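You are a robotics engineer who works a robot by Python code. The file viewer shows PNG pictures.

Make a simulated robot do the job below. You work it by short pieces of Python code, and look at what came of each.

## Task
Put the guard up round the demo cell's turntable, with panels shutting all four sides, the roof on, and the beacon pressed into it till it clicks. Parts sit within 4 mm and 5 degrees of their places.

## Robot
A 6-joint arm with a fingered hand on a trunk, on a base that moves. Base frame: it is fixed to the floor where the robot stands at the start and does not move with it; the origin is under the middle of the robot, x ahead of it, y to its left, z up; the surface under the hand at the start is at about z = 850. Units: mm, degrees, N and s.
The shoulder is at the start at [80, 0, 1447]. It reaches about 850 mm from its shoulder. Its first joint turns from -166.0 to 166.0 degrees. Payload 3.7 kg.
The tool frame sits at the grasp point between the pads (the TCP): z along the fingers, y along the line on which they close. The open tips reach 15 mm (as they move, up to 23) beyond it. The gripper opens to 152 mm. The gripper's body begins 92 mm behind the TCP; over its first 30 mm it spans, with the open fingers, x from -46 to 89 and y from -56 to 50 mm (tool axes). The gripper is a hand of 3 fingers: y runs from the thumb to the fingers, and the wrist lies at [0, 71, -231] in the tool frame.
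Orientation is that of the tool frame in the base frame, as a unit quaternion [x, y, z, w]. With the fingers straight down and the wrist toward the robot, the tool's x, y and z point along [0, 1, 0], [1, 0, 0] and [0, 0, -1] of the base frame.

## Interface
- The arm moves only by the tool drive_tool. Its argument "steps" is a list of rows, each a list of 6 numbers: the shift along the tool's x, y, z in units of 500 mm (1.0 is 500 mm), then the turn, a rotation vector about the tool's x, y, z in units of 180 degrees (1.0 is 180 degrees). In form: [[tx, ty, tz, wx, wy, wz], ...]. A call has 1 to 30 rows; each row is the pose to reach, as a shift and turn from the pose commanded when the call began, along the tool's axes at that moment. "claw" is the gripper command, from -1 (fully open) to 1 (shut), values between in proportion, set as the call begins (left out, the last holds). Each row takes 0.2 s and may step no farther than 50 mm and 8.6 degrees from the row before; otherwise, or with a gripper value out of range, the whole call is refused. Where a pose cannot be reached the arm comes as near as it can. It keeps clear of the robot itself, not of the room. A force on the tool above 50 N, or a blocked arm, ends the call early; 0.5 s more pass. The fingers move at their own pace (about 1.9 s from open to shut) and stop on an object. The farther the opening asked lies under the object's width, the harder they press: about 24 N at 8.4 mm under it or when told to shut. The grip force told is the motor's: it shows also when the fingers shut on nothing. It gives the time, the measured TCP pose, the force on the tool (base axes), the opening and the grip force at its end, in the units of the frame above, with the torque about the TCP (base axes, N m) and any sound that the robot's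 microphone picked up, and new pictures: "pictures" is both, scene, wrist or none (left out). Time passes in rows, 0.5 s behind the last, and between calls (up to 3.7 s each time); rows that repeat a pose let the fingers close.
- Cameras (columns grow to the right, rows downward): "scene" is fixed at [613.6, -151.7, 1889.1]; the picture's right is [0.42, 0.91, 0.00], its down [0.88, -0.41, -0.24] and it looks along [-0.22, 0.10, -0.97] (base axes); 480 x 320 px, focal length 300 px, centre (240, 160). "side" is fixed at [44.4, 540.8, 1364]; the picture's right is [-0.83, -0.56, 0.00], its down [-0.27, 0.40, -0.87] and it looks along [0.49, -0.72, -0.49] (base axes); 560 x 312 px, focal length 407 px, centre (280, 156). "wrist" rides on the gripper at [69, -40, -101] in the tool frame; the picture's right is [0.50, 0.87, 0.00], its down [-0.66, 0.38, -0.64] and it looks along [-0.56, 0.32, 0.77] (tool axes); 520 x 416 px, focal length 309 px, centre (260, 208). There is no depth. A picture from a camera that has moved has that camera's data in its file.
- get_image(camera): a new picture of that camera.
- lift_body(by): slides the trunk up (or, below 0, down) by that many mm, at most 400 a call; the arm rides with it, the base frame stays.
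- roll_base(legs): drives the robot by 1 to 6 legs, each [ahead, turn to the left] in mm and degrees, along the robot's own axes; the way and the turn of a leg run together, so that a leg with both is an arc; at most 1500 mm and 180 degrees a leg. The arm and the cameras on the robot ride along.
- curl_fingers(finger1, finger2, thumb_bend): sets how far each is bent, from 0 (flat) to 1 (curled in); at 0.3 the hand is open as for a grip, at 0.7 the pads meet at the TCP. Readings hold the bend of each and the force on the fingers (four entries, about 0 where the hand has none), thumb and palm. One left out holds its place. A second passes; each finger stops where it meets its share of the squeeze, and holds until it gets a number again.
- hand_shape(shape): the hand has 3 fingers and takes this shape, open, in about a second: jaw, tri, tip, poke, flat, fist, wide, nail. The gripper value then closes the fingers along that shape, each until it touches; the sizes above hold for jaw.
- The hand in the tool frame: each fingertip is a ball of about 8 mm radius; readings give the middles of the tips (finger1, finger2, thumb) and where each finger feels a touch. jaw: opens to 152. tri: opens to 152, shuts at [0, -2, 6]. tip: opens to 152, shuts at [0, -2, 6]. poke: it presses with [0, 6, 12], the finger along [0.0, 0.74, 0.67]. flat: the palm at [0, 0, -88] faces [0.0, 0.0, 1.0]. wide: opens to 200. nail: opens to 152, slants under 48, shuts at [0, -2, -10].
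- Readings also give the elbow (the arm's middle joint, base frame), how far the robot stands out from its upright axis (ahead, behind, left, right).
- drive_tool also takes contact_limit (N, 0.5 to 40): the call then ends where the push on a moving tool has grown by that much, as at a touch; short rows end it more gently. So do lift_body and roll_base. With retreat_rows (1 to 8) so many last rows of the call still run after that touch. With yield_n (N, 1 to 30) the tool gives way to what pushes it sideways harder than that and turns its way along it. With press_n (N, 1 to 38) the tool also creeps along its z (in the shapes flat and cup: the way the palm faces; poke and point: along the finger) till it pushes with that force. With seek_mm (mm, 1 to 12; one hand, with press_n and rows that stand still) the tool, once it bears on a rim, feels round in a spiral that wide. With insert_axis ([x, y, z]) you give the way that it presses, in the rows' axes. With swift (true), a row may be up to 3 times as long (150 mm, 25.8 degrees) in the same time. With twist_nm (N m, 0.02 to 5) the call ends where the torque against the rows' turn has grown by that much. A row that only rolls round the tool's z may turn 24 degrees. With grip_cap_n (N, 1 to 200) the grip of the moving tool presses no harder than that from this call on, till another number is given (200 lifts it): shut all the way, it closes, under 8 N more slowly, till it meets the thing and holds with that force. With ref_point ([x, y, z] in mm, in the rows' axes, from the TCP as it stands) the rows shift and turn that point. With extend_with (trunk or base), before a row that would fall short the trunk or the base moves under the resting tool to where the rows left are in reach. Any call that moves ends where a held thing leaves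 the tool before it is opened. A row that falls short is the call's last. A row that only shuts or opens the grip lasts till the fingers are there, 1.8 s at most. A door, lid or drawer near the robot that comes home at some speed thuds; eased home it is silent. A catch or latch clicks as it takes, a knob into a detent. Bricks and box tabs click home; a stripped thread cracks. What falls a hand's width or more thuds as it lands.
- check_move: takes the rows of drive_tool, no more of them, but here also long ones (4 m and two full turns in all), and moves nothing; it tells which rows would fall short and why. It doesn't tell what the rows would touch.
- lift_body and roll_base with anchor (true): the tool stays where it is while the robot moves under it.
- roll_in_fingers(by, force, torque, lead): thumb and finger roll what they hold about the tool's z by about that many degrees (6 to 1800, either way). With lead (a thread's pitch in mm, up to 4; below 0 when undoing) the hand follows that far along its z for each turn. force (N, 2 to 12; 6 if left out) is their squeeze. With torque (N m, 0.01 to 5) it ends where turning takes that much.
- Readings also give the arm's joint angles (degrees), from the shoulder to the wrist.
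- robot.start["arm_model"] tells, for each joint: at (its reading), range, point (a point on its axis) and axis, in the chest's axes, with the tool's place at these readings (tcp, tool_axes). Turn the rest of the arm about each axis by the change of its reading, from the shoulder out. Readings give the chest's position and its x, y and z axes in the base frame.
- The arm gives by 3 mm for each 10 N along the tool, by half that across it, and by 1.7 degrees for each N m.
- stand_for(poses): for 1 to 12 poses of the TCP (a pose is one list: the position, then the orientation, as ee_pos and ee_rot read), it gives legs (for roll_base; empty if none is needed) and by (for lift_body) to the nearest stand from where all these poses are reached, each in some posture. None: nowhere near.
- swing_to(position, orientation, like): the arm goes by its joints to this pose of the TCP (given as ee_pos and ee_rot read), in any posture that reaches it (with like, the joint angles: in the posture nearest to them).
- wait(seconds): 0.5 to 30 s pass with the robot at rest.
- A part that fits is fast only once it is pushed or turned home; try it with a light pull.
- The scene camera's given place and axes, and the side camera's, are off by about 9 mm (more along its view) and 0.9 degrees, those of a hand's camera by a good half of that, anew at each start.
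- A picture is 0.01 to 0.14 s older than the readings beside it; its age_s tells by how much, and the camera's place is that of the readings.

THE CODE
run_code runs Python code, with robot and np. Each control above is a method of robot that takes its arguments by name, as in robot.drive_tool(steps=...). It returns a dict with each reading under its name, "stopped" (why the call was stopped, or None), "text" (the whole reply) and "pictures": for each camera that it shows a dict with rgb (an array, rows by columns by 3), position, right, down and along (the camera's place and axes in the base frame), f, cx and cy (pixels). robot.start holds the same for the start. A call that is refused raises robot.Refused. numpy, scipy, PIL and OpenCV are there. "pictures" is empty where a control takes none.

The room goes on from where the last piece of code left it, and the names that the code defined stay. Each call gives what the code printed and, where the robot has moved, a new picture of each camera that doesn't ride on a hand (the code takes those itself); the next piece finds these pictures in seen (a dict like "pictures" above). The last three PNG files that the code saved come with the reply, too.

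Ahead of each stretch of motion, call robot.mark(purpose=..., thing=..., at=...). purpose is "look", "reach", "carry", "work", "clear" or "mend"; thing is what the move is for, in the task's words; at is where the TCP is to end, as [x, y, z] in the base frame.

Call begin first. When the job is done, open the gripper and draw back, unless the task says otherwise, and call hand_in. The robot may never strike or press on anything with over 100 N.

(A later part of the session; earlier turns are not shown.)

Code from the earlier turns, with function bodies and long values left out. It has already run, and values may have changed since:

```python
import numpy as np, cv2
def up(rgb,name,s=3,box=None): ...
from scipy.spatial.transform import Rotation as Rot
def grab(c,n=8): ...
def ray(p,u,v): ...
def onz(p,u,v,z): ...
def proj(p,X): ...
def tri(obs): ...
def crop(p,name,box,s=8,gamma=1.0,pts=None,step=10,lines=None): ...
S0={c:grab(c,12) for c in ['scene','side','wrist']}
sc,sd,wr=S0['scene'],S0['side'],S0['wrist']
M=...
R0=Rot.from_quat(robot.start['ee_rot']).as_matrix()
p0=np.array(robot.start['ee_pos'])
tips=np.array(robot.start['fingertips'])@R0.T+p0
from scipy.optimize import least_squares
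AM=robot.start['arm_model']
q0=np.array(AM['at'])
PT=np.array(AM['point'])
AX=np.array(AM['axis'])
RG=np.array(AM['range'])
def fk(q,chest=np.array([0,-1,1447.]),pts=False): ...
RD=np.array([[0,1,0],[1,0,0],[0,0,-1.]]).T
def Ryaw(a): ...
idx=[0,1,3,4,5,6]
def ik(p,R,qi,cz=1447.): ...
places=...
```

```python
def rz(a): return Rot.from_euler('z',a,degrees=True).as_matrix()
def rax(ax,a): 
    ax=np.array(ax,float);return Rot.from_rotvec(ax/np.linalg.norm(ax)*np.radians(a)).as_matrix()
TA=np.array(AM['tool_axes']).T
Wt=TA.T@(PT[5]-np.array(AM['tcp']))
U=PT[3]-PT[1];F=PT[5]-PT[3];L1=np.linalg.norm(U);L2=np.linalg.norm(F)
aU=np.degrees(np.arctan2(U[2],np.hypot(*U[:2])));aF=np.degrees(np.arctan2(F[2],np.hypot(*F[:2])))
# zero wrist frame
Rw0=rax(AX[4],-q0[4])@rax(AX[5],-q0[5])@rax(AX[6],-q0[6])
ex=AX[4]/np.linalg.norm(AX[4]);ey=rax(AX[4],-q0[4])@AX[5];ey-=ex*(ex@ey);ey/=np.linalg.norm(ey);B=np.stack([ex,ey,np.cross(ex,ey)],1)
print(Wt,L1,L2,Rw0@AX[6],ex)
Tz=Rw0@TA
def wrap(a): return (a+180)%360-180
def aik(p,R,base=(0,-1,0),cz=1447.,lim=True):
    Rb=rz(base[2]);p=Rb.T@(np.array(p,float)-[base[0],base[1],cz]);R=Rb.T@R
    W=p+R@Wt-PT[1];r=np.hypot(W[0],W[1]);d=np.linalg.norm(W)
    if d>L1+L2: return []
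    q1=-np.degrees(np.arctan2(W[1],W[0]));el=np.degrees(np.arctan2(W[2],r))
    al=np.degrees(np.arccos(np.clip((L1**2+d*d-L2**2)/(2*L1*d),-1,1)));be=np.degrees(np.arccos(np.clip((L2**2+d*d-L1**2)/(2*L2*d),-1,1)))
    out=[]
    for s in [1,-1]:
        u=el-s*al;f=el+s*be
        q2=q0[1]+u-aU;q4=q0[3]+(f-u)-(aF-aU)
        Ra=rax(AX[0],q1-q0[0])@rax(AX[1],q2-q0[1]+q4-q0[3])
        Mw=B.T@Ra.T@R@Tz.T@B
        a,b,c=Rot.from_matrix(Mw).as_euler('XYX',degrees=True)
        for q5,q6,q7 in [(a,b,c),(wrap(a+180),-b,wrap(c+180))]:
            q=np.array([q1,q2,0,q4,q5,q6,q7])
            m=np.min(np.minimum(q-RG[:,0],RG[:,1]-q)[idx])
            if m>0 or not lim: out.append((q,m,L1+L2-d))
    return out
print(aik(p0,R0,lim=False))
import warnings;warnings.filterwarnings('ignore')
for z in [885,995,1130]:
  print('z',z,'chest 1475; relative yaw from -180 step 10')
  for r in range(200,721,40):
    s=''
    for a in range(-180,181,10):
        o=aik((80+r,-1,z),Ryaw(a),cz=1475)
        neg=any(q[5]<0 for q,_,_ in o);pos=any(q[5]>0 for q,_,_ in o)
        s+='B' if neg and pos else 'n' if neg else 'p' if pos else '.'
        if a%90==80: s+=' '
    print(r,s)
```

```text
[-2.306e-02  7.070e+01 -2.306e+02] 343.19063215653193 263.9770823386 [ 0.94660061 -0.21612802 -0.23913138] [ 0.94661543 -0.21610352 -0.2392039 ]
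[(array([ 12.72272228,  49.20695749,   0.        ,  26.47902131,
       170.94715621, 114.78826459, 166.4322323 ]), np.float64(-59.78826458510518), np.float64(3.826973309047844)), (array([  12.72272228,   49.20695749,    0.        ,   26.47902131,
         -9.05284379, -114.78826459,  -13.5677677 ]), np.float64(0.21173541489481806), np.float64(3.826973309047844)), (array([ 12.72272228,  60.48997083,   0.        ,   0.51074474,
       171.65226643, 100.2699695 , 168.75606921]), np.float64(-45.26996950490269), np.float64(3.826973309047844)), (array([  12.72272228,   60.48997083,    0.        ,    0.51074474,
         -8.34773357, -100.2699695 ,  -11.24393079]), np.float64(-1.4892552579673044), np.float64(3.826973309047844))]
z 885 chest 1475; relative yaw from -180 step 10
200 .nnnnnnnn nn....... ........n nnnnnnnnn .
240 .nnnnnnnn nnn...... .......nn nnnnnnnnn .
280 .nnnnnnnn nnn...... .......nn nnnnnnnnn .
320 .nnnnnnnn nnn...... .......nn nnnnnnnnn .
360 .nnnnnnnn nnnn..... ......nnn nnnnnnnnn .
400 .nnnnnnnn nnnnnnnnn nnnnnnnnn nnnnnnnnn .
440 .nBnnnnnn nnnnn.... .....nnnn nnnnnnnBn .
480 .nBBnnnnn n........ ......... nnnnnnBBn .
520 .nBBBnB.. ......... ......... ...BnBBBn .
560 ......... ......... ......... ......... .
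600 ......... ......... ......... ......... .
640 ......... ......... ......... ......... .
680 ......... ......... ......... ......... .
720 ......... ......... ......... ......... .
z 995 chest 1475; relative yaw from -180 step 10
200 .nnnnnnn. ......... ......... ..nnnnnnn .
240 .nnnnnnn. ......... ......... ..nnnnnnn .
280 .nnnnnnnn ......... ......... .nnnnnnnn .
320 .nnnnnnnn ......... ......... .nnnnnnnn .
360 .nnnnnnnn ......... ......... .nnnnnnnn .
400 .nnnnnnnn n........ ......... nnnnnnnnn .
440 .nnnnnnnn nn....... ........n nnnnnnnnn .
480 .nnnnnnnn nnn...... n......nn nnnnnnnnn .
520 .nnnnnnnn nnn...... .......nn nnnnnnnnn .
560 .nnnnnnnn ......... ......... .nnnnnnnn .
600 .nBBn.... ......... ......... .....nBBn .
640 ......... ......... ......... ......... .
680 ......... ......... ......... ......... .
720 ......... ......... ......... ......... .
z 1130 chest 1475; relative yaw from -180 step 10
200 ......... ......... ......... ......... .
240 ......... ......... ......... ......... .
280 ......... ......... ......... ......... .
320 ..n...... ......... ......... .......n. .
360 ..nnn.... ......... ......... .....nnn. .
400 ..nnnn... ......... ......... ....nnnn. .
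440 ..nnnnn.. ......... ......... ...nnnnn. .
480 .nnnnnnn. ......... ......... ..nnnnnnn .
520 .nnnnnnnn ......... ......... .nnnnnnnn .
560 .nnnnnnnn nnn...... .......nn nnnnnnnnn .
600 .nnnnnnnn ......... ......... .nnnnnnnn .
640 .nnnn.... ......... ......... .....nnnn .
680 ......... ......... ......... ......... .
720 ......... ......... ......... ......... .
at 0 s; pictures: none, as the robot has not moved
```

```python
def Rt(yaw,tilt=0): return Ryaw(yaw)@rax([0,1,0],tilt)
def fast_ik(p,R,S,cz):
    # returns margin & q for the elbow-low, wrist-negative branch; S shoulder xy
    o=[x for x in aik(p,R,base=(S[0]-80,S[1],0),cz=cz,lim=False)[:2] if x[0][5]<0]
    return o[0] if o else None
def feas(p,R,S,czs=(1476,1420,1360,1300)):
    best=(-99,0,None,None)
    for cz in czs:
        o=fast_ik(p,R,S,cz)
        if o is None or o[2]<3: continue
        if o[1]>best[0]: best=(o[1],np.sign(o[0][6]),cz,o[0])
        break
    return best
YW=-2
def task(picks,places,S,opts):
    res=[]
    for (y1,y2,t) in opts:
        ms=[];sg=set()
        for p,y in [(p,y1) for p in picks]+[(p,y2) for p in places]:
            m,s,cz,q=feas(p,Rt(y+YW,t),S);ms.append(m);sg.add(s)
            if m<0:break
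        if min(ms)>2 and len(sg)==1: res.append((abs(t),-round(min(ms)),y1,y2,t))
    return sorted(res)[:1]
TL=[0,-10,10,-20,20,-30,30,-40,40]
T={'notch':([(515,-330,985),(515,-330,1030)],[(374,-48,1135),(374,-48,1000)],[(a,b,t) for a in(0,180) for b in(90,-90) for t in TL]),
'short':([(560,-330,985),(560,-330,1030)],[(380,162,1135),(380,162,1000)],[(a,b,t) for a in(0,180) for b in(90,-90) for t in TL]),
'longnear':([(605,-330,985),(605,-330,1030)],[(305,60,1135),(305,60,1000)],[(a,b,t) for a in(0,180) for b in(0,180) for t in TL]),
'longfar':([(650,-330,985),(650,-330,1030)],[(447,55,1135),(447,55,1000)],[(a,b,t) for a in(0,180) for b in(0,180) for t in TL])}
import time;t0=time.time()
for sx in [0,60,120]:
  for sy in [0,-100,-200,-300,-400]:
    print((sx,sy),{k:[r[1:] for r in task(a,b,(sx,sy),o)] for k,(a,b,o) in T.items()})
print(time.time()-t0)
print(onz(sd,440,255,0),onz(sd,340,295,850),onz(sd,497,95,850),onz(sc,185,119,100),onz(sc,176,120,100))
```

```text
(0, 0) {'notch': [(-6, 180, -90, 40)], 'short': [(-7, 180, -90, 20)], 'longnear': [], 'longfar': []}
(0, -100) {'notch': [(-6, 180, -90, 30)], 'short': [(-6, 180, -90, 0)], 'longnear': [], 'longfar': []}
(0, -200) {'notch': [], 'short': [(-6, 180, -90, 0)], 'longnear': [(-2, 180, 180, 40)], 'longfar': []}
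(0, -300) {'notch': [(-2, 180, -90, -40)], 'short': [], 'longnear': [(-5, 180, 180, 30)], 'longfar': []}
(0, -400) {'notch': [], 'short': [], 'longnear': [(-4, 180, 180, 0)], 'longfar': [(-2, 180, 180, 0)]}
(60, 0) {'notch': [], 'short': [(-4, 180, -90, 20)], 'longnear': [], 'longfar': []}
(60, -100) {'notch': [], 'short': [(-3, 180, -90, 0)], 'longnear': [], 'longfar': []}
(60, -200) {'notch': [(-3, 180, -90, 20)], 'short': [(-6, 180, -90, 0)], 'longnear': [], 'longfar': []}
(60, -300) {'notch': [], 'short': [], 'longnear': [], 'longfar': []}
(60, -400) {'notch': [], 'short': [], 'longnear': [(-3, 180, 180, 0)], 'longfar': [(-3, 180, 180, 0)]}
(120, 0) {'notch': [], 'short': [], 'longnear': [], 'longfar': []}
(120, -100) {'notch': [], 'short': [(-4, 180, -90, 10)], 'longnear': [], 'longfar': []}
(120, -200) {'notch': [], 'short': [(-7, 180, -90, 0)], 'longnear': [], 'longfar': []}
(120, -300) {'notch': [], 'short': [], 'longnear': [], 'longfar': []}
(120, -400) {'notch': [], 'short': [], 'longnear': [(-3, 180, 180, 0)], 'longfar': [(-3, 180, 180, 0)]}
2.309217691421509
[  241.63671036 -1110.45769425     0.        ] [225.91133593 103.06406495 850.        ] [  178.79536117 -1024.55926625   850.        ] [-172.57930683 -174.44415336  100.        ] [-190.11859964 -228.80889185  100.        ]
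at 0 s; pictures: none, as the robot has not moved
```

```python
def pose(p,R): return [float(x) for x in list(p)+list(Rot.from_matrix(R).as_quat())]
SK={'A':(308,165),'B':(449,160),'C':(442,-49),'D':(302,-45)}
PK={1:(613,147),2:(611,86),3:(609,28),4:(607,-31)}
for k,s in SK.items():
    out=''
    for y in [90,120,135,150,180,-150,-135,-120,-90]:
        r=robot.stand_for(poses=[pose(s+(985,),Rt(y-2)),pose(s+(1055,),Rt(y-2))])
        out+=f"\n   {y}: {r.get('legs')} {r.get('by')}"
    print(k,out)
print(r)
```

```text
A 
   90: [[0.0, -63.4], [-335.4, 0.0], [0.0, 63.4]] 0.0
   120: [[0.0, -45.0], [-212.1, 0.0], [0.0, 45.0]] 0.0
   135: [[-150.0, 0.0]] 0.0
   150: [[-75.0, 0.0]] 0.0
   180: [] 0.0
   -150: [[0.0, -90.0], [75.0, 0.0], [0.0, 90.0]] 0.0
   -135: [[-75.0, 0.0]] 0.0
   -120: [] 0.0
   -90: [] 0.0
B 
   90: [[0.0, -90.0], [-300.0, 0.0], [0.0, 90.0]] 0.0
   120: [[0.0, -90.0], [-150.0, 0.0], [0.0, 90.0]] 0.0
   135: [] 0.0
   150: [] 0.0
   180: [] 0.0
   -150: [[0.0, -90.0], [-75.0, 0.0], [0.0, 90.0]] 0.0
   -135: [] 0.0
   -120: [] 0.0
   -90: [] 0.0
C 
   90: [[0.0, -90.0], [-150.0, 0.0], [0.0, 90.0]] 0.0
   120: [] 0.0
   135: [] 0.0
   150: [] 0.0
   180: [[0.0, -90.0], [-75.0, 0.0], [0.0, 90.0]] 0.0
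   -150: [] 0.0
   -135: [] 0.0
   -120: [] 0.0
   -90: [[0.0, 63.4], [-167.7, 0.0], [0.0, -63.4]] 0.0
D 
   90: [[0.0, -90.0], [-150.0, 0.0], [0.0, 90.0]] 0.0
   120: [[0.0, -90.0], [-75.0, 0.0], [0.0, 90.0]] 0.0
   135: [[-75.0, 0.0]] 0.0
   150: [[-75.0, 0.0]] 0.0
   180: [[0.0, -90.0], [-75.0, 0.0], [0.0, 90.0]] 0.0
   -150: [[-75.0, 0.0]] 0.0
   -135: [[-75.0, 0.0]] 0.0
   -120: [[0.0, 45.0], [-106.1, 0.0], [0.0, -45.0]] 0.0
   -90: [[0.0, -90.0], [225.0, 0.0], [0.0, 90.0]] 0.0
{'stopped': None, 'text': 'legs: [[0.0, -90.0], [225.0, 0.0], [0.0, 90.0]]\nby: 0.0', 'legs': [[0.0, -90.0], [225.0, 0.0], [0.0, 90.0]], 'by': 0.0, 'pictures': {}}
at 0 s; pictures: scene, side
```

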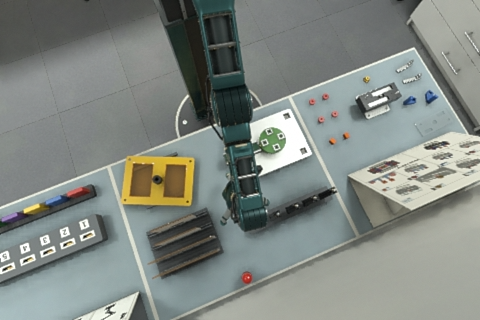

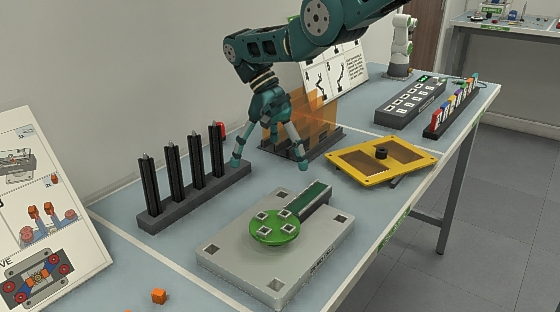

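```python
def marg(p,R,S,cz):
    o=fast_ik(p,R,S,cz)
    if o is None: return -50,None
    q=o[0]
    return min(o[1],q[3]-22),q
res=[]
for sx in [80,60,40,20,0]:
  for sy in [0,-50,-100,60]:
    for cz in [1476,1447,1410]:
      for y in [-165,-150,-135,-120,-105,105,120,135,150,165]:
        R=Rt(y-2);ms=[]
        for s in PK.values(): ms.append(marg(s+(985,),R,(sx,sy),cz)[0])
        for k,s in SK.items(): ms.append(min(marg(s+(z,),R,(sx,sy),cz)[0] for z in [985,1055 if k=='D' else 1030]))
        res.append((round(min(ms),1),sx,sy,cz,y,np.round(ms).tolist()))
res.sort(reverse=True)
for r in res[:12]: print(r)
print()
for r in [r for r in res if r[2]==0][:10]: print(r)
print()
for k,s in SK.items():
    print(k,[(y,round(min(marg(s+(z,),Rt(y-2),(80,0),1476)[0] for z in [985,1055 if k=='D' else 1030]))) for y in [-180,-165,-150,-135,-120,-105,-90,90,105,120,135,150,165]])
for k,s in PK.items():
    print(k,[(y,round(min(marg(s+(z,),Rt(y-2),(80,0),1476)[0] for z in [985,1030]))) for y in [-180,-165,-150,-135,-120,-105,-90,90,105,120,135,150,165]])
```

```text
(np.float64(3.7), 40, 0, 1476, -135, [18.0, 25.0, 26.0, 24.0, 4.0, 14.0, 19.0, 5.0])
(np.float64(2.9), 60, 0, 1476, 150, [21.0, 32.0, 36.0, 29.0, 5.0, 18.0, 16.0, 3.0])
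(np.float64(2.7), 40, 0, 1476, 150, [3.0, 22.0, 29.0, 30.0, 6.0, 20.0, 17.0, 6.0])
(np.float64(2.5), 40, 60, 1476, 135, [6.0, 20.0, 24.0, 25.0, 3.0, 15.0, 24.0, 9.0])
(np.float64(2.4), 60, -50, 1476, -120, [16.0, 26.0, 30.0, 30.0, 9.0, 22.0, 13.0, 2.0])
(np.float64(2.0), 60, -50, 1476, 165, [17.0, 32.0, 25.0, 17.0, 10.0, 24.0, 9.0, 2.0])
(np.float64(2.0), 60, -100, 1447, -120, [14.0, 28.0, 35.0, 37.0, 2.0, 15.0, 12.0, 2.0])
(np.float64(1.9), 40, 60, 1476, 150, [20.0, 28.0, 30.0, 23.0, 11.0, 22.0, 9.0, 2.0])
(np.float64(1.8), 80, -50, 1476, -120, [28.0, 36.0, 39.0, 37.0, 7.0, 20.0, 12.0, 2.0])
(np.float64(1.8), 60, 0, 1476, -135, [30.0, 35.0, 36.0, 35.0, 2.0, 13.0, 17.0, 4.0])
(np.float64(1.7), 20, 60, 1447, 150, [15.0, 24.0, 28.0, 23.0, 7.0, 19.0, 9.0, 2.0])
(np.float64(1.5), 40, 0, 1447, 150, [17.0, 30.0, 35.0, 28.0, 2.0, 15.0, 15.0, 2.0])

(np.float64(3.7), 40, 0, 1476, -135, [18.0, 25.0, 26.0, 24.0, 4.0, 14.0, 19.0, 5.0])
(np.float64(2.9), 60, 0, 1476, 150, [21.0, 32.0, 36.0, 29.0, 5.0, 18.0, 16.0, 3.0])
(np.float64(2.7), 40, 0, 1476, 150, [3.0, 22.0, 29.0, 30.0, 6.0, 20.0, 17.0, 6.0])
(np.float64(1.8), 60, 0, 1476, -135, [30.0, 35.0, 36.0, 35.0, 2.0, 13.0, 17.0, 4.0])
(np.float64(1.5), 40, 0, 1447, 150, [17.0, 30.0, 35.0, 28.0, 2.0, 15.0, 15.0, 2.0])
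(np.float64(0.7), 20, 0, 1447, -135, [13.0, 20.0, 22.0, 20.0, 4.0, 14.0, 16.0, 1.0])
(np.float64(-0.0), 80, 0, 1476, 150, [32.0, 41.0, 34.0, 27.0, 2.0, 16.0, 16.0, -0.0])
(np.float64(-0.4), 80, 0, 1476, -135, [27.0, 34.0, 40.0, 41.0, -0.0, 12.0, 16.0, 3.0])
(np.float64(-0.5), 40, 0, 1447, -135, [27.0, 32.0, 34.0, 32.0, 3.0, 12.0, 14.0, -1.0])
(np.float64(-0.8), 40, 0, 1476, 165, [17.0, 27.0, 19.0, 11.0, 14.0, 26.0, 2.0, -1.0])

A [(-180, 14), (-165, 12), (-150, 0), (-135, 0), (-120, 12), (-105, 14), (-90, 11), (90, -30), (105, -22), (120, -14), (135, -6), (150, 2), (165, 11)]
B [(-180, 17), (-165, 3), (-150, -3), (-135, 12), (-120, 25), (-105, 19), (-90, 12), (90, -15), (105, -7), (120, 1), (135, 9), (150, 16), (165, 23)]
C [(-180, -2), (-165, 13), (-150, 22), (-135, 16), (-120, 8), (-105, 0), (-90, -8), (90, -2), (105, 6), (120, 14), (135, 21), (150, 16), (165, 1)]
D [(-180, -1), (-165, 0), (-150, 2), (-135, 3), (-120, -5), (-105, -13), (-90, -21), (90, -11), (105, -3), (120, 4), (135, 2), (150, 0), (165, -2)]
1 [(-180, 12), (-165, -5), (-150, 7), (-135, 24), (-120, 34), (-105, 26), (-90, 14), (90, -50), (105, -50), (120, 8), (135, 23), (150, 32), (165, 29)]
2 [(-180, 5), (-165, -4), (-150, 13), (-135, 30), (-120, 34), (-105, 27), (-90, 19), (90, -50), (105, 12), (120, 24), (135, 31), (150, 37), (165, 22)]
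3 [(-180, -2), (-165, 3), (-150, 20), (-135, 35), (-120, 30), (-105, 23), (-90, 17), (90, 9), (105, 19), (120, 25), (135, 32), (150, 30), (165, 14)]
4 [(-180, -6), (-165, 10), (-150, 27), (-135, 33), (-120, 27), (-105, 20), (-90, 14), (90, 15), (105, 21), (120, 28), (135, 34), (150, 24), (165, 7)]
at 0 s; pictures: none, as the robot has not moved
```

```python
def margz(p,R,S,czs=(1476,1440,1400,1360)):
    best=(-50,None,None)
    for cz in czs:
        m,q=marg(p,R,S,cz)
        if q is not None and q[6]<0: m=-40
        if m>best[0]+ (0 if best[0]<5 else 99): best=(m,cz,q)
    return best
def best_opt(picks,places,S,opts):
    b=(-99,)
    for (y1,y2,t) in opts:
        ms=[margz(p,Rt(y1-2,t),S) for p in picks]+[margz(p,Rt(y2-2,t),S) for p in places]
        m=min(x[0] for x in ms)
        if m-abs(t)*0.1>b[0]: b=(m-abs(t)*0.1,round(m),y1,y2,t,min(x[1] or 0 for x in ms))
    return b[1:]
PO=[(y,y,0) for y in [-150,-135,-120,-90]]
for sx in [60,30,0,-30]:
  for sy in [0,-60,-120,-180]:
    S=(sx,sy)
    o={k:best_opt([PK[n]+(985,)],[SK[k]+(985,),SK[k]+(1055 if k=='D' else 1030,)],S,PO) for k,n in [('A',1),('B',2),('C',3),('D',4)]}
    for k in ['notch','short']:
        o[k]=best_opt(T[k][0],T[k][1],S,[(-180,-90,t) for t in [0,10,20,30]])
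    print(S,o)
```

```text
(60, 0) {'A': (15, -120, -120, 0, 1476), 'B': (26, -120, -120, 0, 1476), 'C': (23, -150, -150, 0, 1476), 'D': (5, -150, -150, 0, 1476), 'notch': (-7, -180, -90, 30, 1476), 'short': (4, -180, -90, 20, 1476)}
(60, -60) {'A': (13, -90, -90, 0, 1400), 'B': (21, -120, -120, 0, 1476), 'C': (21, -135, -135, 0, 1476), 'D': (5, -135, -135, 0, 1476), 'notch': (-1, -180, -90, 30, 1476), 'short': (8, -180, -90, 20, 1476)}
(60, -120) {'A': (6, -90, -90, 0, 1360), 'B': (15, -120, -120, 0, 1476), 'C': (24, -135, -135, 0, 1476), 'D': (6, -120, -120, 0, 1476), 'notch': (-2, -180, -90, 30, 1476), 'short': (13, -180, -90, 20, 1476)}
(60, -180) {'A': (-4, -120, -120, 0, 1360), 'B': (11, -120, -120, 0, 1440), 'C': (17, -120, -120, 0, 1476), 'D': (9, -120, -120, 0, 1476), 'notch': (1, -180, -90, 20, 1476), 'short': (8, -180, -90, 0, 1476)}
(30, 0) {'A': (13, -120, -120, 0, 1440), 'B': (20, -120, -120, 0, 1440), 'C': (26, -150, -150, 0, 1476), 'D': (10, -150, -150, 0, 1476), 'notch': (-5, -180, -90, 30, 1476), 'short': (8, -180, -90, 30, 1476)}
(30, -60) {'A': (11, -120, -120, 0, 1400), 'B': (15, -120, -120, 0, 1440), 'C': (19, -135, -135, 0, 1476), 'D': (9, -135, -135, 0, 1476), 'notch': (1, -180, -90, 30, 1476), 'short': (13, -180, -90, 30, 1476)}
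(30, -120) {'A': (4, -120, -120, 0, 1360), 'B': (17, -120, -120, 0, 1400), 'C': (17, -120, -120, 0, 1440), 'D': (9, -120, -120, 0, 1476), 'notch': (4, -180, -90, 30, 1476), 'short': (11, -180, -90, 20, 1476)}
(30, -180) {'A': (-50, -150, -150, 0, 0), 'B': (10, -120, -120, 0, 1360), 'C': (18, -120, -120, 0, 1400), 'D': (14, -120, -120, 0, 1440), 'notch': (5, -180, -90, 30, 1400), 'short': (8, -180, -90, 0, 1476)}
(0, 0) {'A': (10, -120, -120, 0, 1360), 'B': (17, -120, -120, 0, 1360), 'C': (18, -150, -150, 0, 1440), 'D': (14, -150, -150, 0, 1440), 'notch': (-3, -180, -90, 30, 1476), 'short': (14, -180, -90, 30, 1440)}
(0, -60) {'A': (-1, -135, -135, 0, 1360), 'B': (12, -120, -120, 0, 1360), 'C': (16, -150, -150, 0, 1440), 'D': (12, -150, -150, 0, 1440), 'notch': (2, -180, -90, 30, 1476), 'short': (11, -180, -90, 20, 1476)}
(0, -120) {'A': (-50, -150, -150, 0, 0), 'B': (5, -135, -135, 0, 1360), 'C': (14, -135, -135, 0, 1400), 'D': (10, -120, -120, 0, 1400), 'notch': (6, -180, -90, 30, 1476), 'short': (12, -180, -90, 10, 1476)}
(0, -180) {'A': (-50, -150, -150, 0, 0), 'B': (-50, -150, -150, 0, 0), 'C': (12, -135, -135, 0, 1360), 'D': (15, -120, -120, 0, 1360), 'notch': (6, -180, -90, 30, 1400), 'short': (8, -180, -90, 0, 1476)}
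(-30, 0) {'A': (-50, -150, -150, 0, 0), 'B': (2, -150, -150, 0, 1360), 'C': (15, -150, -150, 0, 1360), 'D': (14, -150, -150, 0, 1360), 'notch': (0, -180, -90, 30, 1476), 'short': (8, -180, -90, 20, 1360)}
(-30, -60) {'A': (-50, -150, -150, 0, 0), 'B': (-6, -150, -150, 0, 1360), 'C': (13, -150, -150, 0, 1360), 'D': (15, -150, -150, 0, 1360), 'notch': (4, -180, -90, 30, 1476), 'short': (8, -180, -90, 10, 1400)}
(-30, -120) {'A': (-50, -150, -150, 0, 0), 'B': (-50, -150, -150, 0, 0), 'C': (0, -150, -150, 0, 1360), 'D': (6, -150, -150, 0, 1360), 'notch': (7, -180, -90, 30, 1440), 'short': (13, -180, -90, 10, 1440)}
(-30, -180) {'A': (-50, -150, -150, 0, 0), 'B': (-50, -150, -150, 0, 0), 'C': (-50, -150, -150, 0, 0), 'D': (-2, -150, -150, 0, 1360), 'notch': (7, -180, -90, 30, 1360), 'short': (9, -180, -90, 0, 1476)}
at 0 s; pictures: none, as the robot has not moved
```

```python
from scipy.spatial.transform import Slerp
ST={'p':p0.copy(),'R':R0.copy(),'last':robot.start}
VIEWS={}
def meas(r=None):
    r=r or ST['last'];return np.array(r['ee_pos'],float),Rot.from_quat(r['ee_rot']).as_matrix()
def yaw_of(R): return np.degrees(np.arctan2(R[1,1],R[0,1]))
def show(r):
    p,R=meas(r)
    print('t',r['clock'],'stop',r['stopped'],'| p',p.round(1),'yaw %.1f'%yaw_of(R),'z-axis',R[:,2].round(3),'| F',r['ft_force'],'T',r['ft_torque'],'| gap',r['finger_gap'],'gf',r['finger_force'])
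    print('   q',r['joint angles'],'base',r['robot x, y, heading'],'chest',r['chest position'][2],'ff',r['finger forces'],'tips',r['fingertips'])
    for l in r['text'].split('\n'):
        if not any(l.startswith(k) for k in ['clock','ee_','ft_','finger_','finger f','shape','bend','fingertips','joint','elbow','trunk','robot x','stands','chest']): print('   >',l)
def rows_of(poses):
    out=[]
    for p,R in poses:
        out.append([float(x) for x in np.r_[ST['R'].T@(np.array(p)-ST['p'])/500,Rot.from_matrix(ST['R'].T@R).as_rotvec()/np.pi]])
    return out
def resample(dense,v=40,w=7.5,acc=0.35):
    # dense list of poses -> rows with eased ends
    P_=np.array([d[0] for d in dense]);RR=Rot.from_matrix(np.array([d[1] for d in dense]))
    ds=np.maximum(np.linalg.norm(np.diff(P_,axis=0),axis=1)/v,np.degrees((RR[:-1].inv()*RR[1:]).magnitude())/w)+1e-9
    s=np.r_[0,np.cumsum(ds)];n=max(1,int(np.ceil(s[-1])))
    while True:
        k=np.arange(n);st=np.minimum(1,np.minimum((k+1)*acc,(n-k)*acc))
        if st.sum()>=s[-1]:break
        n+=1
    t=np.cumsum(st)/st.sum()*s[-1];t[-1]=s[-1];sl=Slerp(s,RR)
    return [(np.array([np.interp(x,s,P_[:,i]) for i in range(3)]),sl(x).as_matrix()) for x in t]
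def dense_path(wps,rad=25,start=None):
    W=[start or (ST['p'],ST['R'])]+[(np.array(p,float),R) for p,R in wps]
    def mix(a,b,t): return (a[0]+(b[0]-a[0])*t, a[1]@Rot.from_rotvec(Rot.from_matrix(a[1].T@b[1]).as_rotvec()*t).as_matrix())
    out=[W[0]];cur=W[0]
    for i in range(1,len(W)):
        if i<len(W)-1:
            l1=np.linalg.norm(W[i][0]-W[i-1][0])+1e-6;l2=np.linalg.norm(W[i+1][0]-W[i][0])+1e-6
            a=mix(W[i],W[i-1],min(.5,rad/l1));b=mix(W[i],W[i+1],min(.5,rad/l2))
            out+=[mix(cur,a,t) for t in np.linspace(0,1,12)[1:]]
            out+=[mix(mix(a,W[i],t),mix(W[i],b,t),t) for t in np.linspace(0,1,9)[1:]];cur=b
        else: out+=[mix(cur,W[i],t) for t in np.linspace(0,1,12)[1:]]
    return out
def plan(wps,v=40,w=7.5,rad=25): return resample(dense_path(wps,rad),v,w)
def chk(poses):
    r=robot.check_move(steps=rows_of(poses));print(len(poses),'rows:',r['text']);return r
def run(poses,**kw):
    r=robot.drive_tool(steps=rows_of(poses),**kw);ST['last']=r
    p,R=meas(r)
    if r['stopped'] or 'press_n' in kw or 'yield_n' in kw or np.linalg.norm(p-poses[-1][0])>6: ST['p'],ST['R']=p,R
    else: ST['p'],ST['R']=np.array(poses[-1][0],float),poses[-1][1]
    show(r);return r
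def sync(r): ST['last']=r;ST['p'],ST['R']=meas(r);show(r)
def claw(g): return float(1-2*g/152)
def snap(name,cams=('wrist',),n=4):
    d={c:grab(c,n) for c in cams};d['pose']=meas();d['tips']=np.array(ST['last']['fingertips']);VIEWS[name]=d;return d
VIEWS['start']=dict(S0,pose=(p0,R0),tips=np.array(robot.start['fingertips']))
# dry plan of the first reach
ch=np.array([-40,-1,1477.])
qa=np.array(robot.start['joint angles'])
qb=fast_ik((613,147,1045),Rt(-122),(40,-1),1477)[0];print(qb)
qm=fast_ik((560,-20,1060),Rt(-75),(40,-1),1477);print(qm)
for t in np.linspace(0,1,11):
    p,R=fk(qa+(qb-qa)*t,ch);print(p.round(),round(yaw_of(R)),R[:,2].round(2))
```

```text
[ -9.32550876  48.46380708   0.          48.85877094  30.67868936
 -71.13023394 128.08442954]
(array([   9.22063587,   49.27563159,    0.        ,   50.44134817,
         39.53172961, -112.90699496,   77.38597094]), np.float64(2.0930050447747277), np.float64(30.739540465885398))
[ 482. -118.  953.] 0 [-0.  0. -1.]
[ 517. -113.  955.] -9 [ 0.11 -0.11 -0.99]
[ 547. -105.  962.] -19 [ 0.19 -0.21 -0.96]
[572. -93. 971.] -31 [ 0.24 -0.29 -0.92]
[590. -76. 981.] -45 [ 0.26 -0.36 -0.9 ]
[603. -54. 991.] -59 [ 0.24 -0.39 -0.89]
[ 611.  -26. 1000.] -74 [ 0.21 -0.39 -0.9 ]
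[ 615.    8. 1009.] -88 [ 0.16 -0.36 -0.92]
[ 616.   48. 1018.] -100 [ 0.1  -0.28 -0.96]
[ 616.   95. 1030.] -112 [ 0.05 -0.16 -0.99]
[ 613.  147. 1045.] -122 [ 0.  0. -1.]
at 0 s; pictures: none, as the robot has not moved
```

```python
robot.mark(purpose='reach',thing='first post',at=[613,147,1045])
sync(robot.lift_body(by=30))
sync(robot.roll_base(legs=[[-40,0]]))
def S_now():
    b=ST['last']['robot x, y, heading'];return np.array(b[:2])+80*np.array([np.cos(np.radians(b[2])),np.sin(np.radians(b[2]))])
def margins(poses,cz=None):
    cz=cz or ST['last']['chest position'][2];o=[fast_ik(p,R,S_now(),cz) for p,R in poses]
    return [None if x is None else (round(x[1]),round(x[0][3]),round(x[0][6])) for x in o]
_,Ra=fk(qa+(qb-qa)*0.35,ch);_,Rb=fk(qa+(qb-qa)*0.7,ch)
Ra=Rot.from_matrix([Ra,Rt(-38)]).mean(weights=[.65,.35]).as_matrix();Rb=Rot.from_matrix([Rb,Rt(-90)]).mean(weights=[.4,.6]).as_matrix()
PL=plan([((530,-95,1010),Ra),((570,15,1055),Rb),((613,147,1050),Rt(-122))],rad=60)
print(margins(PL));chk(PL)
```

```text
t 1.1 stop None | p [ 523.9 -118.5  950.7] yaw -0.0 z-axis [-0.001 -0.001 -1.   ] | F [-0.3, -0.4, -0.8] T [0.0, 0.01, 0.05] | gap 151.9 gf 0.0
   q [12.9, 49.1, 0.0, 26.9, -9.1, -115.1, -13.8] base [1.5, -0.3, -0.0] chest 1477.0 ff [0.0, 0.0, 0.0, 0.1, 0.1, 0.0] tips [[73.1, 42.3, 5.9], [-73.2, 42.1, 6.7], [-0.3, -84.1, 5.4]]
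t 2.6 stop None | p [ 482.  -117.5  953.8] yaw 0.0 z-axis [ 0.001 -0.001 -1.   ] | F [0.7, 0.2, 0.3] T [0.01, 0.0, 0.05] | gap 151.9 gf 0.1
   q [12.9, 49.1, 0.0, 27.0, -9.1, -115.1, -13.8] base [-43.6, -1.9, -0.1] chest 1477.1 ff [0.0, 0.0, 0.0, 0.0, 0.0, 0.0] tips [[73.1, 42.3, 5.9], [-73.2, 42.1, 6.7], [-0.3, -84.1, 5.4]]
[(-1, 29, -11), (-4, 35, -6), (-7, 42, 3), (-8, 47, 11), (-8, 51, 20), (-8, 54, 30), (-6, 56, 39), (-5, 57, 48), (-2, 58, 58), (0, 59, 66), (4, 60, 75), (8, 60, 83), (12, 60, 91), (17, 60, 99), (23, 58, 106), (29, 56, 113), (36, 52, 120), (41, 49, 126), (44, 48, 128)]
19 rows: would fall short: row 2, 3, 4, 5, 6, 7, 8, 9, 10, 11, 12, 13 (row 2: joint 5 at its end (1 is at the shoulder); short by 10.0 mm and 5.0 degrees; another posture of the arm reaches the last pose; with extend_with the robot looks for a place from which the rows are in reach)
fingertips at the last pose, as now bent (base frame): [[654.0, 72.0, 1043.0], [530.0, 150.0, 1043.0], [659.0, 218.0, 1043.0]]
at 3 s; pictures: scene, side
```

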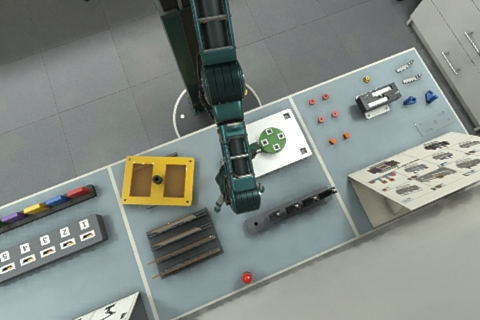

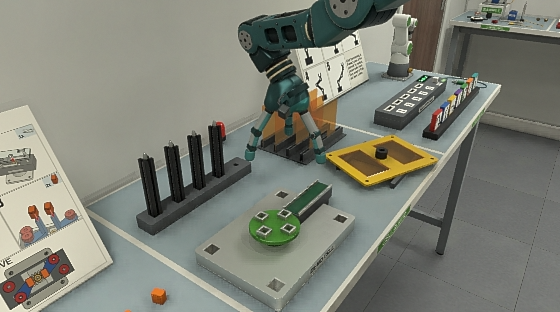

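```python
snap('v1',('wrist','side','scene'))
def soften(poses,lim=-112.5):
    out=[];S=S_now();cz=ST['last']['chest position'][2]
    for p,R in poses:
        for it in range(12):
            q=fast_ik(p,R,S,cz)[0]
            if q[5]>=lim-0.05:break
            q=q.copy();q[5]=lim;_,R=fk(q)
        out.append((p,R))
    return out
D=dense_path([((535,-95,1005),Ra),((572,10,1055),Rb),((613,147,1050),Rt(-122))],rad=60)
D=[D[0]]+soften(D[1:],-113.5)
PL=resample(D,40,7.5)
print(margins(PL));print([(p.round().tolist(),round(np.degrees(np.arccos(-R[2,2])))) for p,R in PL]);r=chk(PL)
if 'short' not in r['text']:
    run(PL,claw=claw(46))
    d=snap('v2',('wrist','side','scene'))
    crop(d['wrist'],'w.png',(0,0,520,416),2,step=20)
    crop(d['side'],'s.png',(90,20,290,240),5)
```

```text
[(-3, 38, -14), (-6, 52, -15), (-5, 66, -16), (-2, 76, -16), (1, 82, -14), (1, 84, -6), (1, 84, 2), (1, 84, 10), (1, 84, 19), (1, 83, 28), (1, 81, 36), (1, 79, 45), (1, 75, 54), (1, 68, 61), (2, 57, 66), (5, 58, 74), (8, 59, 82), (12, 59, 90), (17, 59, 98), (23, 58, 106), (29, 55, 113), (36, 52, 120), (41, 49, 125), (44, 48, 128)]
Traceback (most recent call last):
  File "code13", line 15, in <module>
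    print(margins(PL));print([(p.round().tolist(),round(np.degrees(np.arccos(-R[2,2])))) for p,R in PL]);r=chk(PL)
                                                  ~~~~~^^^^^^^^^^^^^^^^^^^^^^^^^^^^^^^^
ValueError: cannot convert float NaN to integer
at 3 s; pictures: none, as the robot has not moved
```

```python
from scipy.interpolate import PchipInterpolator
def chest_now():
    b=ST['last']['robot x, y, heading'];return np.array([b[0],b[1],ST['last']['chest position'][2]])
Ra=rax([-0.75,-0.66,0],24)@Rt(-38);Rb=rax([-0.8,-0.6,0],8)@Rt(-88)
print(Ra[:,2],Rb[:,2])
vias=[((535,-95,1005),Ra),((570,10,1055),Rb),((613,147,1050),Rt(-122))]
Q=[fast_ik(ST['p'],ST['R'],S_now(),1477)[0]]+[fast_ik(p,R,S_now(),1477)[0] for p,R in vias];print(np.round(Q))
f=PchipInterpolator([0,.35,.7,1],np.array(Q))
D=[fk(f(t),chest_now()) for t in np.linspace(0,1,60)]
D[0]=(ST['p'],ST['R']);D[-1]=(np.array(vias[-1][0],float),vias[-1][1])
PL=resample(D,40,7.5)
print(margins(PL));print([(p.round().tolist(),round(np.degrees(np.arccos(min(1,-R[2,2]))))) for p,R in PL]);r=chk(PL)
```

```text
[ 0.26870157 -0.3053427  -0.91354546] [ 0.08350386 -0.11133848 -0.99026807]
[[  13.   50.    0.   25.   -9. -114.  -13.]
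 [   7.   36.    0.   66.    6. -119.   34.]
 [   4.   43.    0.   64.   35. -103.   92.]
 [  -9.   50.    0.   48.   31.  -71.  128.]]
[(0, 28, -11), (-1, 35, -6), (-2, 43, 0), (-3, 51, 7), (-3, 58, 15), (-3, 64, 23), (-4, 66, 32), (-3, 66, 42), (-2, 66, 50), (0, 66, 59), (2, 66, 67), (5, 65, 74), (8, 65, 82), (11, 64, 90), (15, 63, 98), (20, 61, 106), (27, 58, 113), (35, 53, 121), (41, 50, 126), (44, 48, 128)]
[([488.0, -118.0, 955.0], 2), ([499.0, -118.0, 958.0], 6), ([513.0, -117.0, 966.0], 12), ([525.0, -115.0, 977.0], 16), ([533.0, -111.0, 989.0], 21), ([537.0, -105.0, 1000.0], 23), ([536.0, -97.0, 1005.0], 24), ([533.0, -86.0, 1006.0], 23), ([536.0, -71.0, 1010.0], 21), ([541.0, -55.0, 1016.0], 19), ([547.0, -38.0, 1024.0], 16), ([554.0, -22.0, 1033.0], 13), ([561.0, -6.0, 1043.0], 10), ([568.0, 8.0, 1053.0], 8), ([576.0, 20.0, 1060.0], 7), ([584.0, 41.0, 1062.0], 5), ([593.0, 70.0, 1061.0], 3), ([603.0, 107.0, 1056.0], 1), ([610.0, 134.0, 1052.0], 0), ([613.0, 147.0, 1050.0], 0)]
20 rows: would fall short: row 3, 4, 5, 6, 7, 8, 9, 10, 11, 12, 13, 14 (row 3: joint 5 at its end (1 is at the shoulder); short by 15.0 mm and 8.0 degrees; another posture of the arm reaches the last pose; with extend_with the robot looks for a place from which the rows are in reach)
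fingertips at the last pose, as now bent (base frame): [[654.0, 72.0, 1043.0], [530.0, 150.0, 1043.0], [659.0, 218.0, 1043.0]]
at 3 s; pictures: scene, side
```

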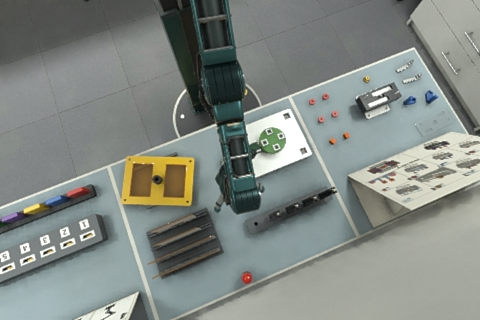

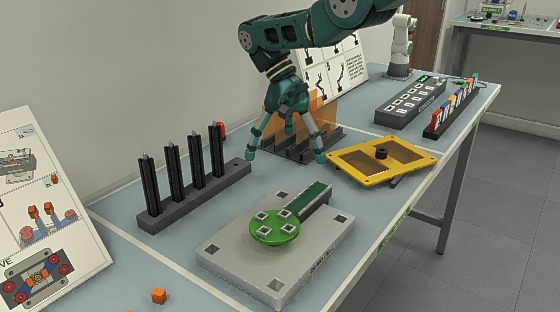

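```python
Q=[Q[0],np.array([13,53,0,33,12,-112,25.]),np.array([7,53,0,48,33,-103,82.]),Q[-1]]
f=PchipInterpolator([0,.35,.7,1],np.array(Q))
D=[fk(f(t),chest_now()) for t in np.linspace(0,1,60)]
D[0]=(ST['p'],ST['R']);D[-1]=(np.array(vias[-1][0],float),vias[-1][1])
PL=resample(D,40,7.5)
print(margins(PL))
for i,(p,R) in enumerate(PL):
    rr=max(31,84-76*(0.2*i)/1.9)
    tp=np.array([[.866*rr,.5*rr,12],[-.866*rr,.5*rr,12],[0,-rr,12]])@R.T+p
    cl=min(np.linalg.norm(t-np.r_[PK[k],min(t[2],1012)])-24 for t in tp for k in PK)
    print(p.round(),round(np.degrees(np.arccos(min(1,-R[2,2])))),round(cl),end='; ')
r=chk(PL)
```

```text
[(1, 25, -11), (1, 26, -6), (1, 28, 1), (2, 29, 9), (2, 31, 17), (3, 33, 25), (4, 35, 33), (5, 38, 41), (6, 41, 50), (7, 44, 59), (9, 46, 69), (11, 48, 78), (13, 48, 86), (18, 48, 95), (23, 48, 104), (30, 48, 112), (37, 48, 120), (42, 48, 126), (44, 48, 128)]
[ 489. -116.  957.] 1 51; [ 502. -115.  965.] 3 39; [ 519. -114.  976.] 6 28; [ 534. -113.  987.] 8 27; [ 547. -112.  997.] 10 33; [ 556. -111. 1006.] 11 40; [ 566. -107. 1016.] 12 43; [ 577.  -98. 1029.] 13 40; [ 589.  -85. 1044.] 13 21; [ 598.  -69. 1058.] 13 12; [ 603.  -52. 1070.] 12 19; [ 604.  -36. 1077.] 10 31; [ 601.  -22. 1077.] 8 30; [ 601.   -0. 1074.] 8 22; [ 603.   30. 1069.] 7 25; [ 606.   67. 1062.] 5 13; [ 610.  106. 1056.] 3 11; [ 612.  133. 1052.] 1 10; [ 613.  147. 1050.] 0 16; 19 rows: every row is in reach
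fingertips at the last pose, as now bent (base frame): [[654.0, 72.0, 1043.0], [530.0, 150.0, 1043.0], [659.0, 218.0, 1043.0]]
at 3 s; pictures: scene, side
```

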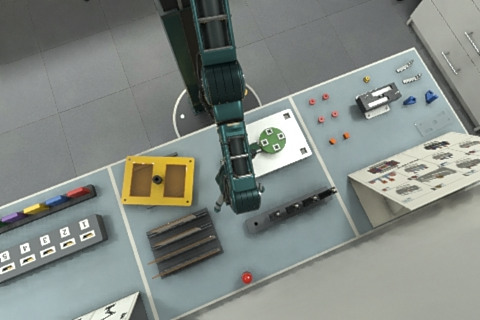

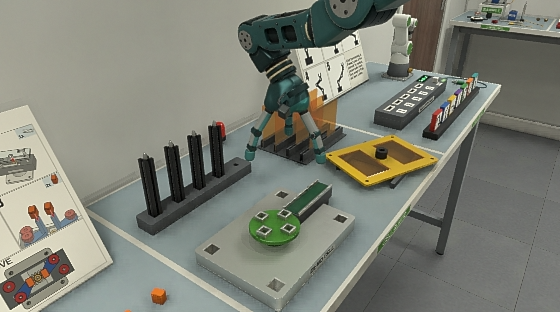

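```python
run(PL,claw=claw(46))
d=snap('v2',('wrist','side','scene'))
crop(d['wrist'],'w.png',(0,0,520,416),2,step=20)
crop(d['side'],'s.png',(80,20,280,240),5)
```

```text
t 6.7 stop None | p [ 614.5  148.9 1047.5] yaw -122.0 z-axis [-0.005 -0.003 -1.   ] | F [-0.2, -0.6, 0.3] T [0.01, 0.02, 0.01] | gap 47.2 gf 0.0
   q [-9.3, 49.0, 0.0, 48.7, 30.4, -71.7, 128.5] base [-43.4, -1.9, -0.1] chest 1476.4 ff [0.0, 0.0, 0.1, 0.0, 0.0, 0.1] tips [[26.6, 15.6, 5.5], [-27.4, 16.0, 5.6], [0.4, -31.2, 6.2]]
at 7 s; pictures: scene, side, w.png, s.png
```

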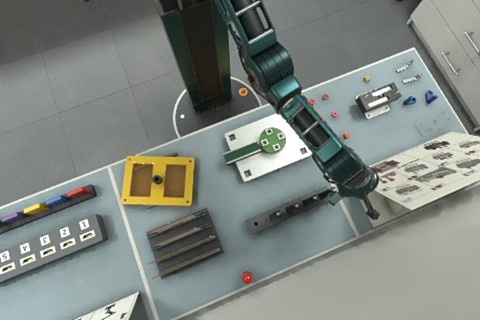

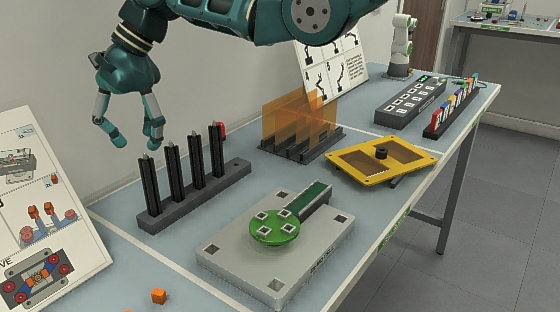

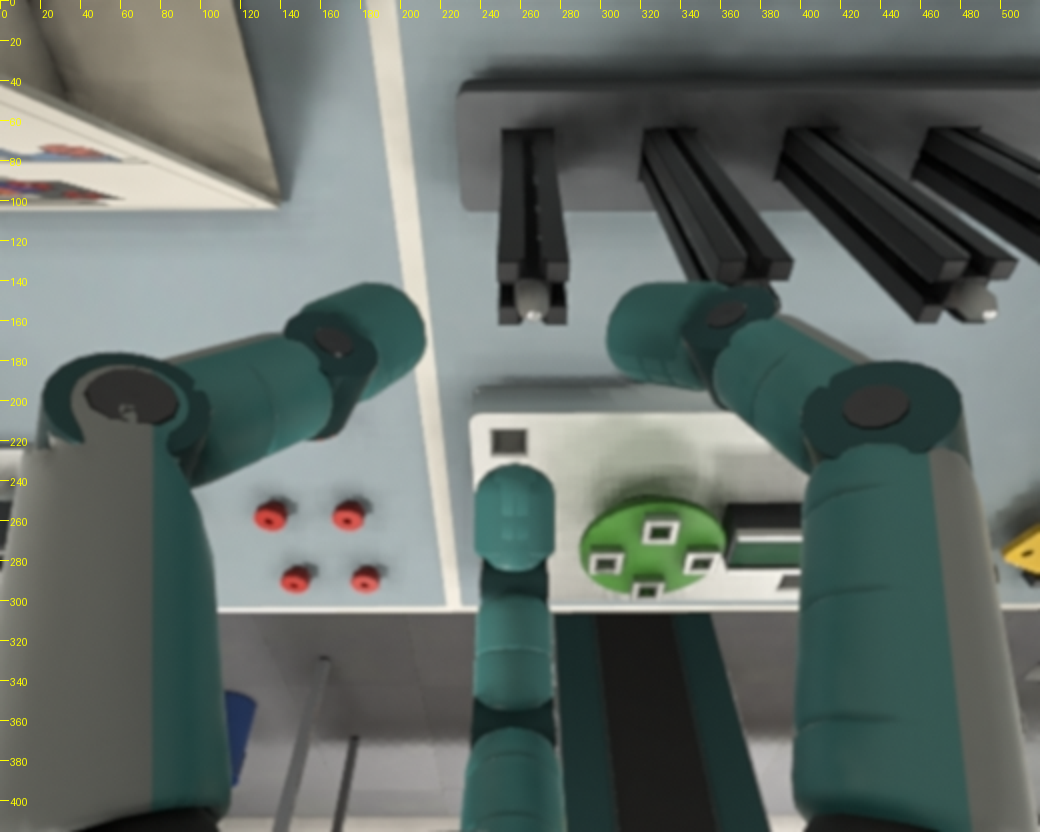

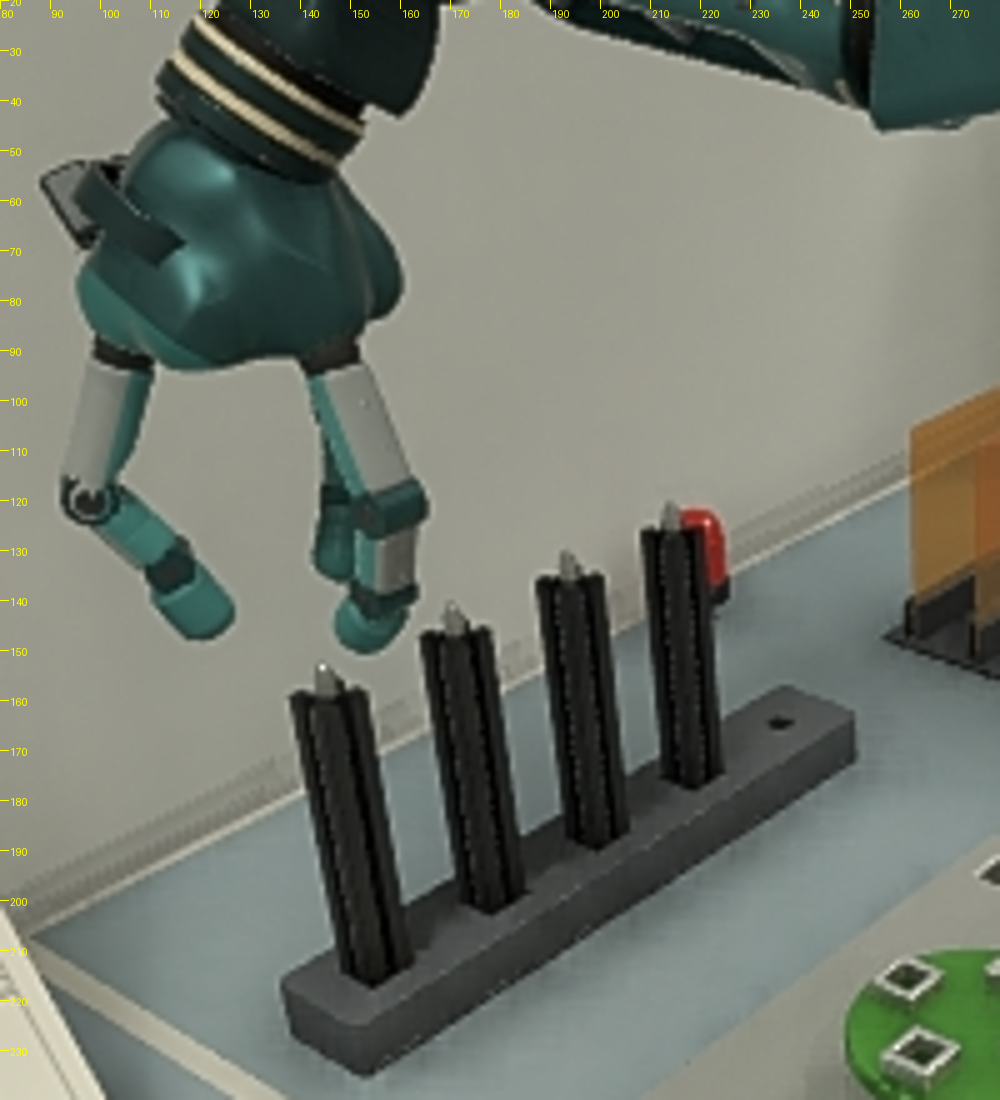

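```python
crop(d['wrist'],'b1.png',(220,30,410,180),6,0.55)
crop(d['wrist'],'b2.png',(380,30,520,180),7,0.55)
crop(d['wrist'],'b3.png',(220,195,410,310),6,1.0)
print(fk(np.array(ST['last']['joint angles']),chest_now()))
```

```text
(array([ 610.51713599,  145.34012826, 1048.39521988]), array([[ 0.84713382, -0.53135694, -0.00490934],
       [-0.53137396, -0.84713128, -0.00321174],
       [-0.00245227,  0.00532947, -0.9999828 ]]))
at 7 s; pictures: b1.png, b2.png, b3.png
```

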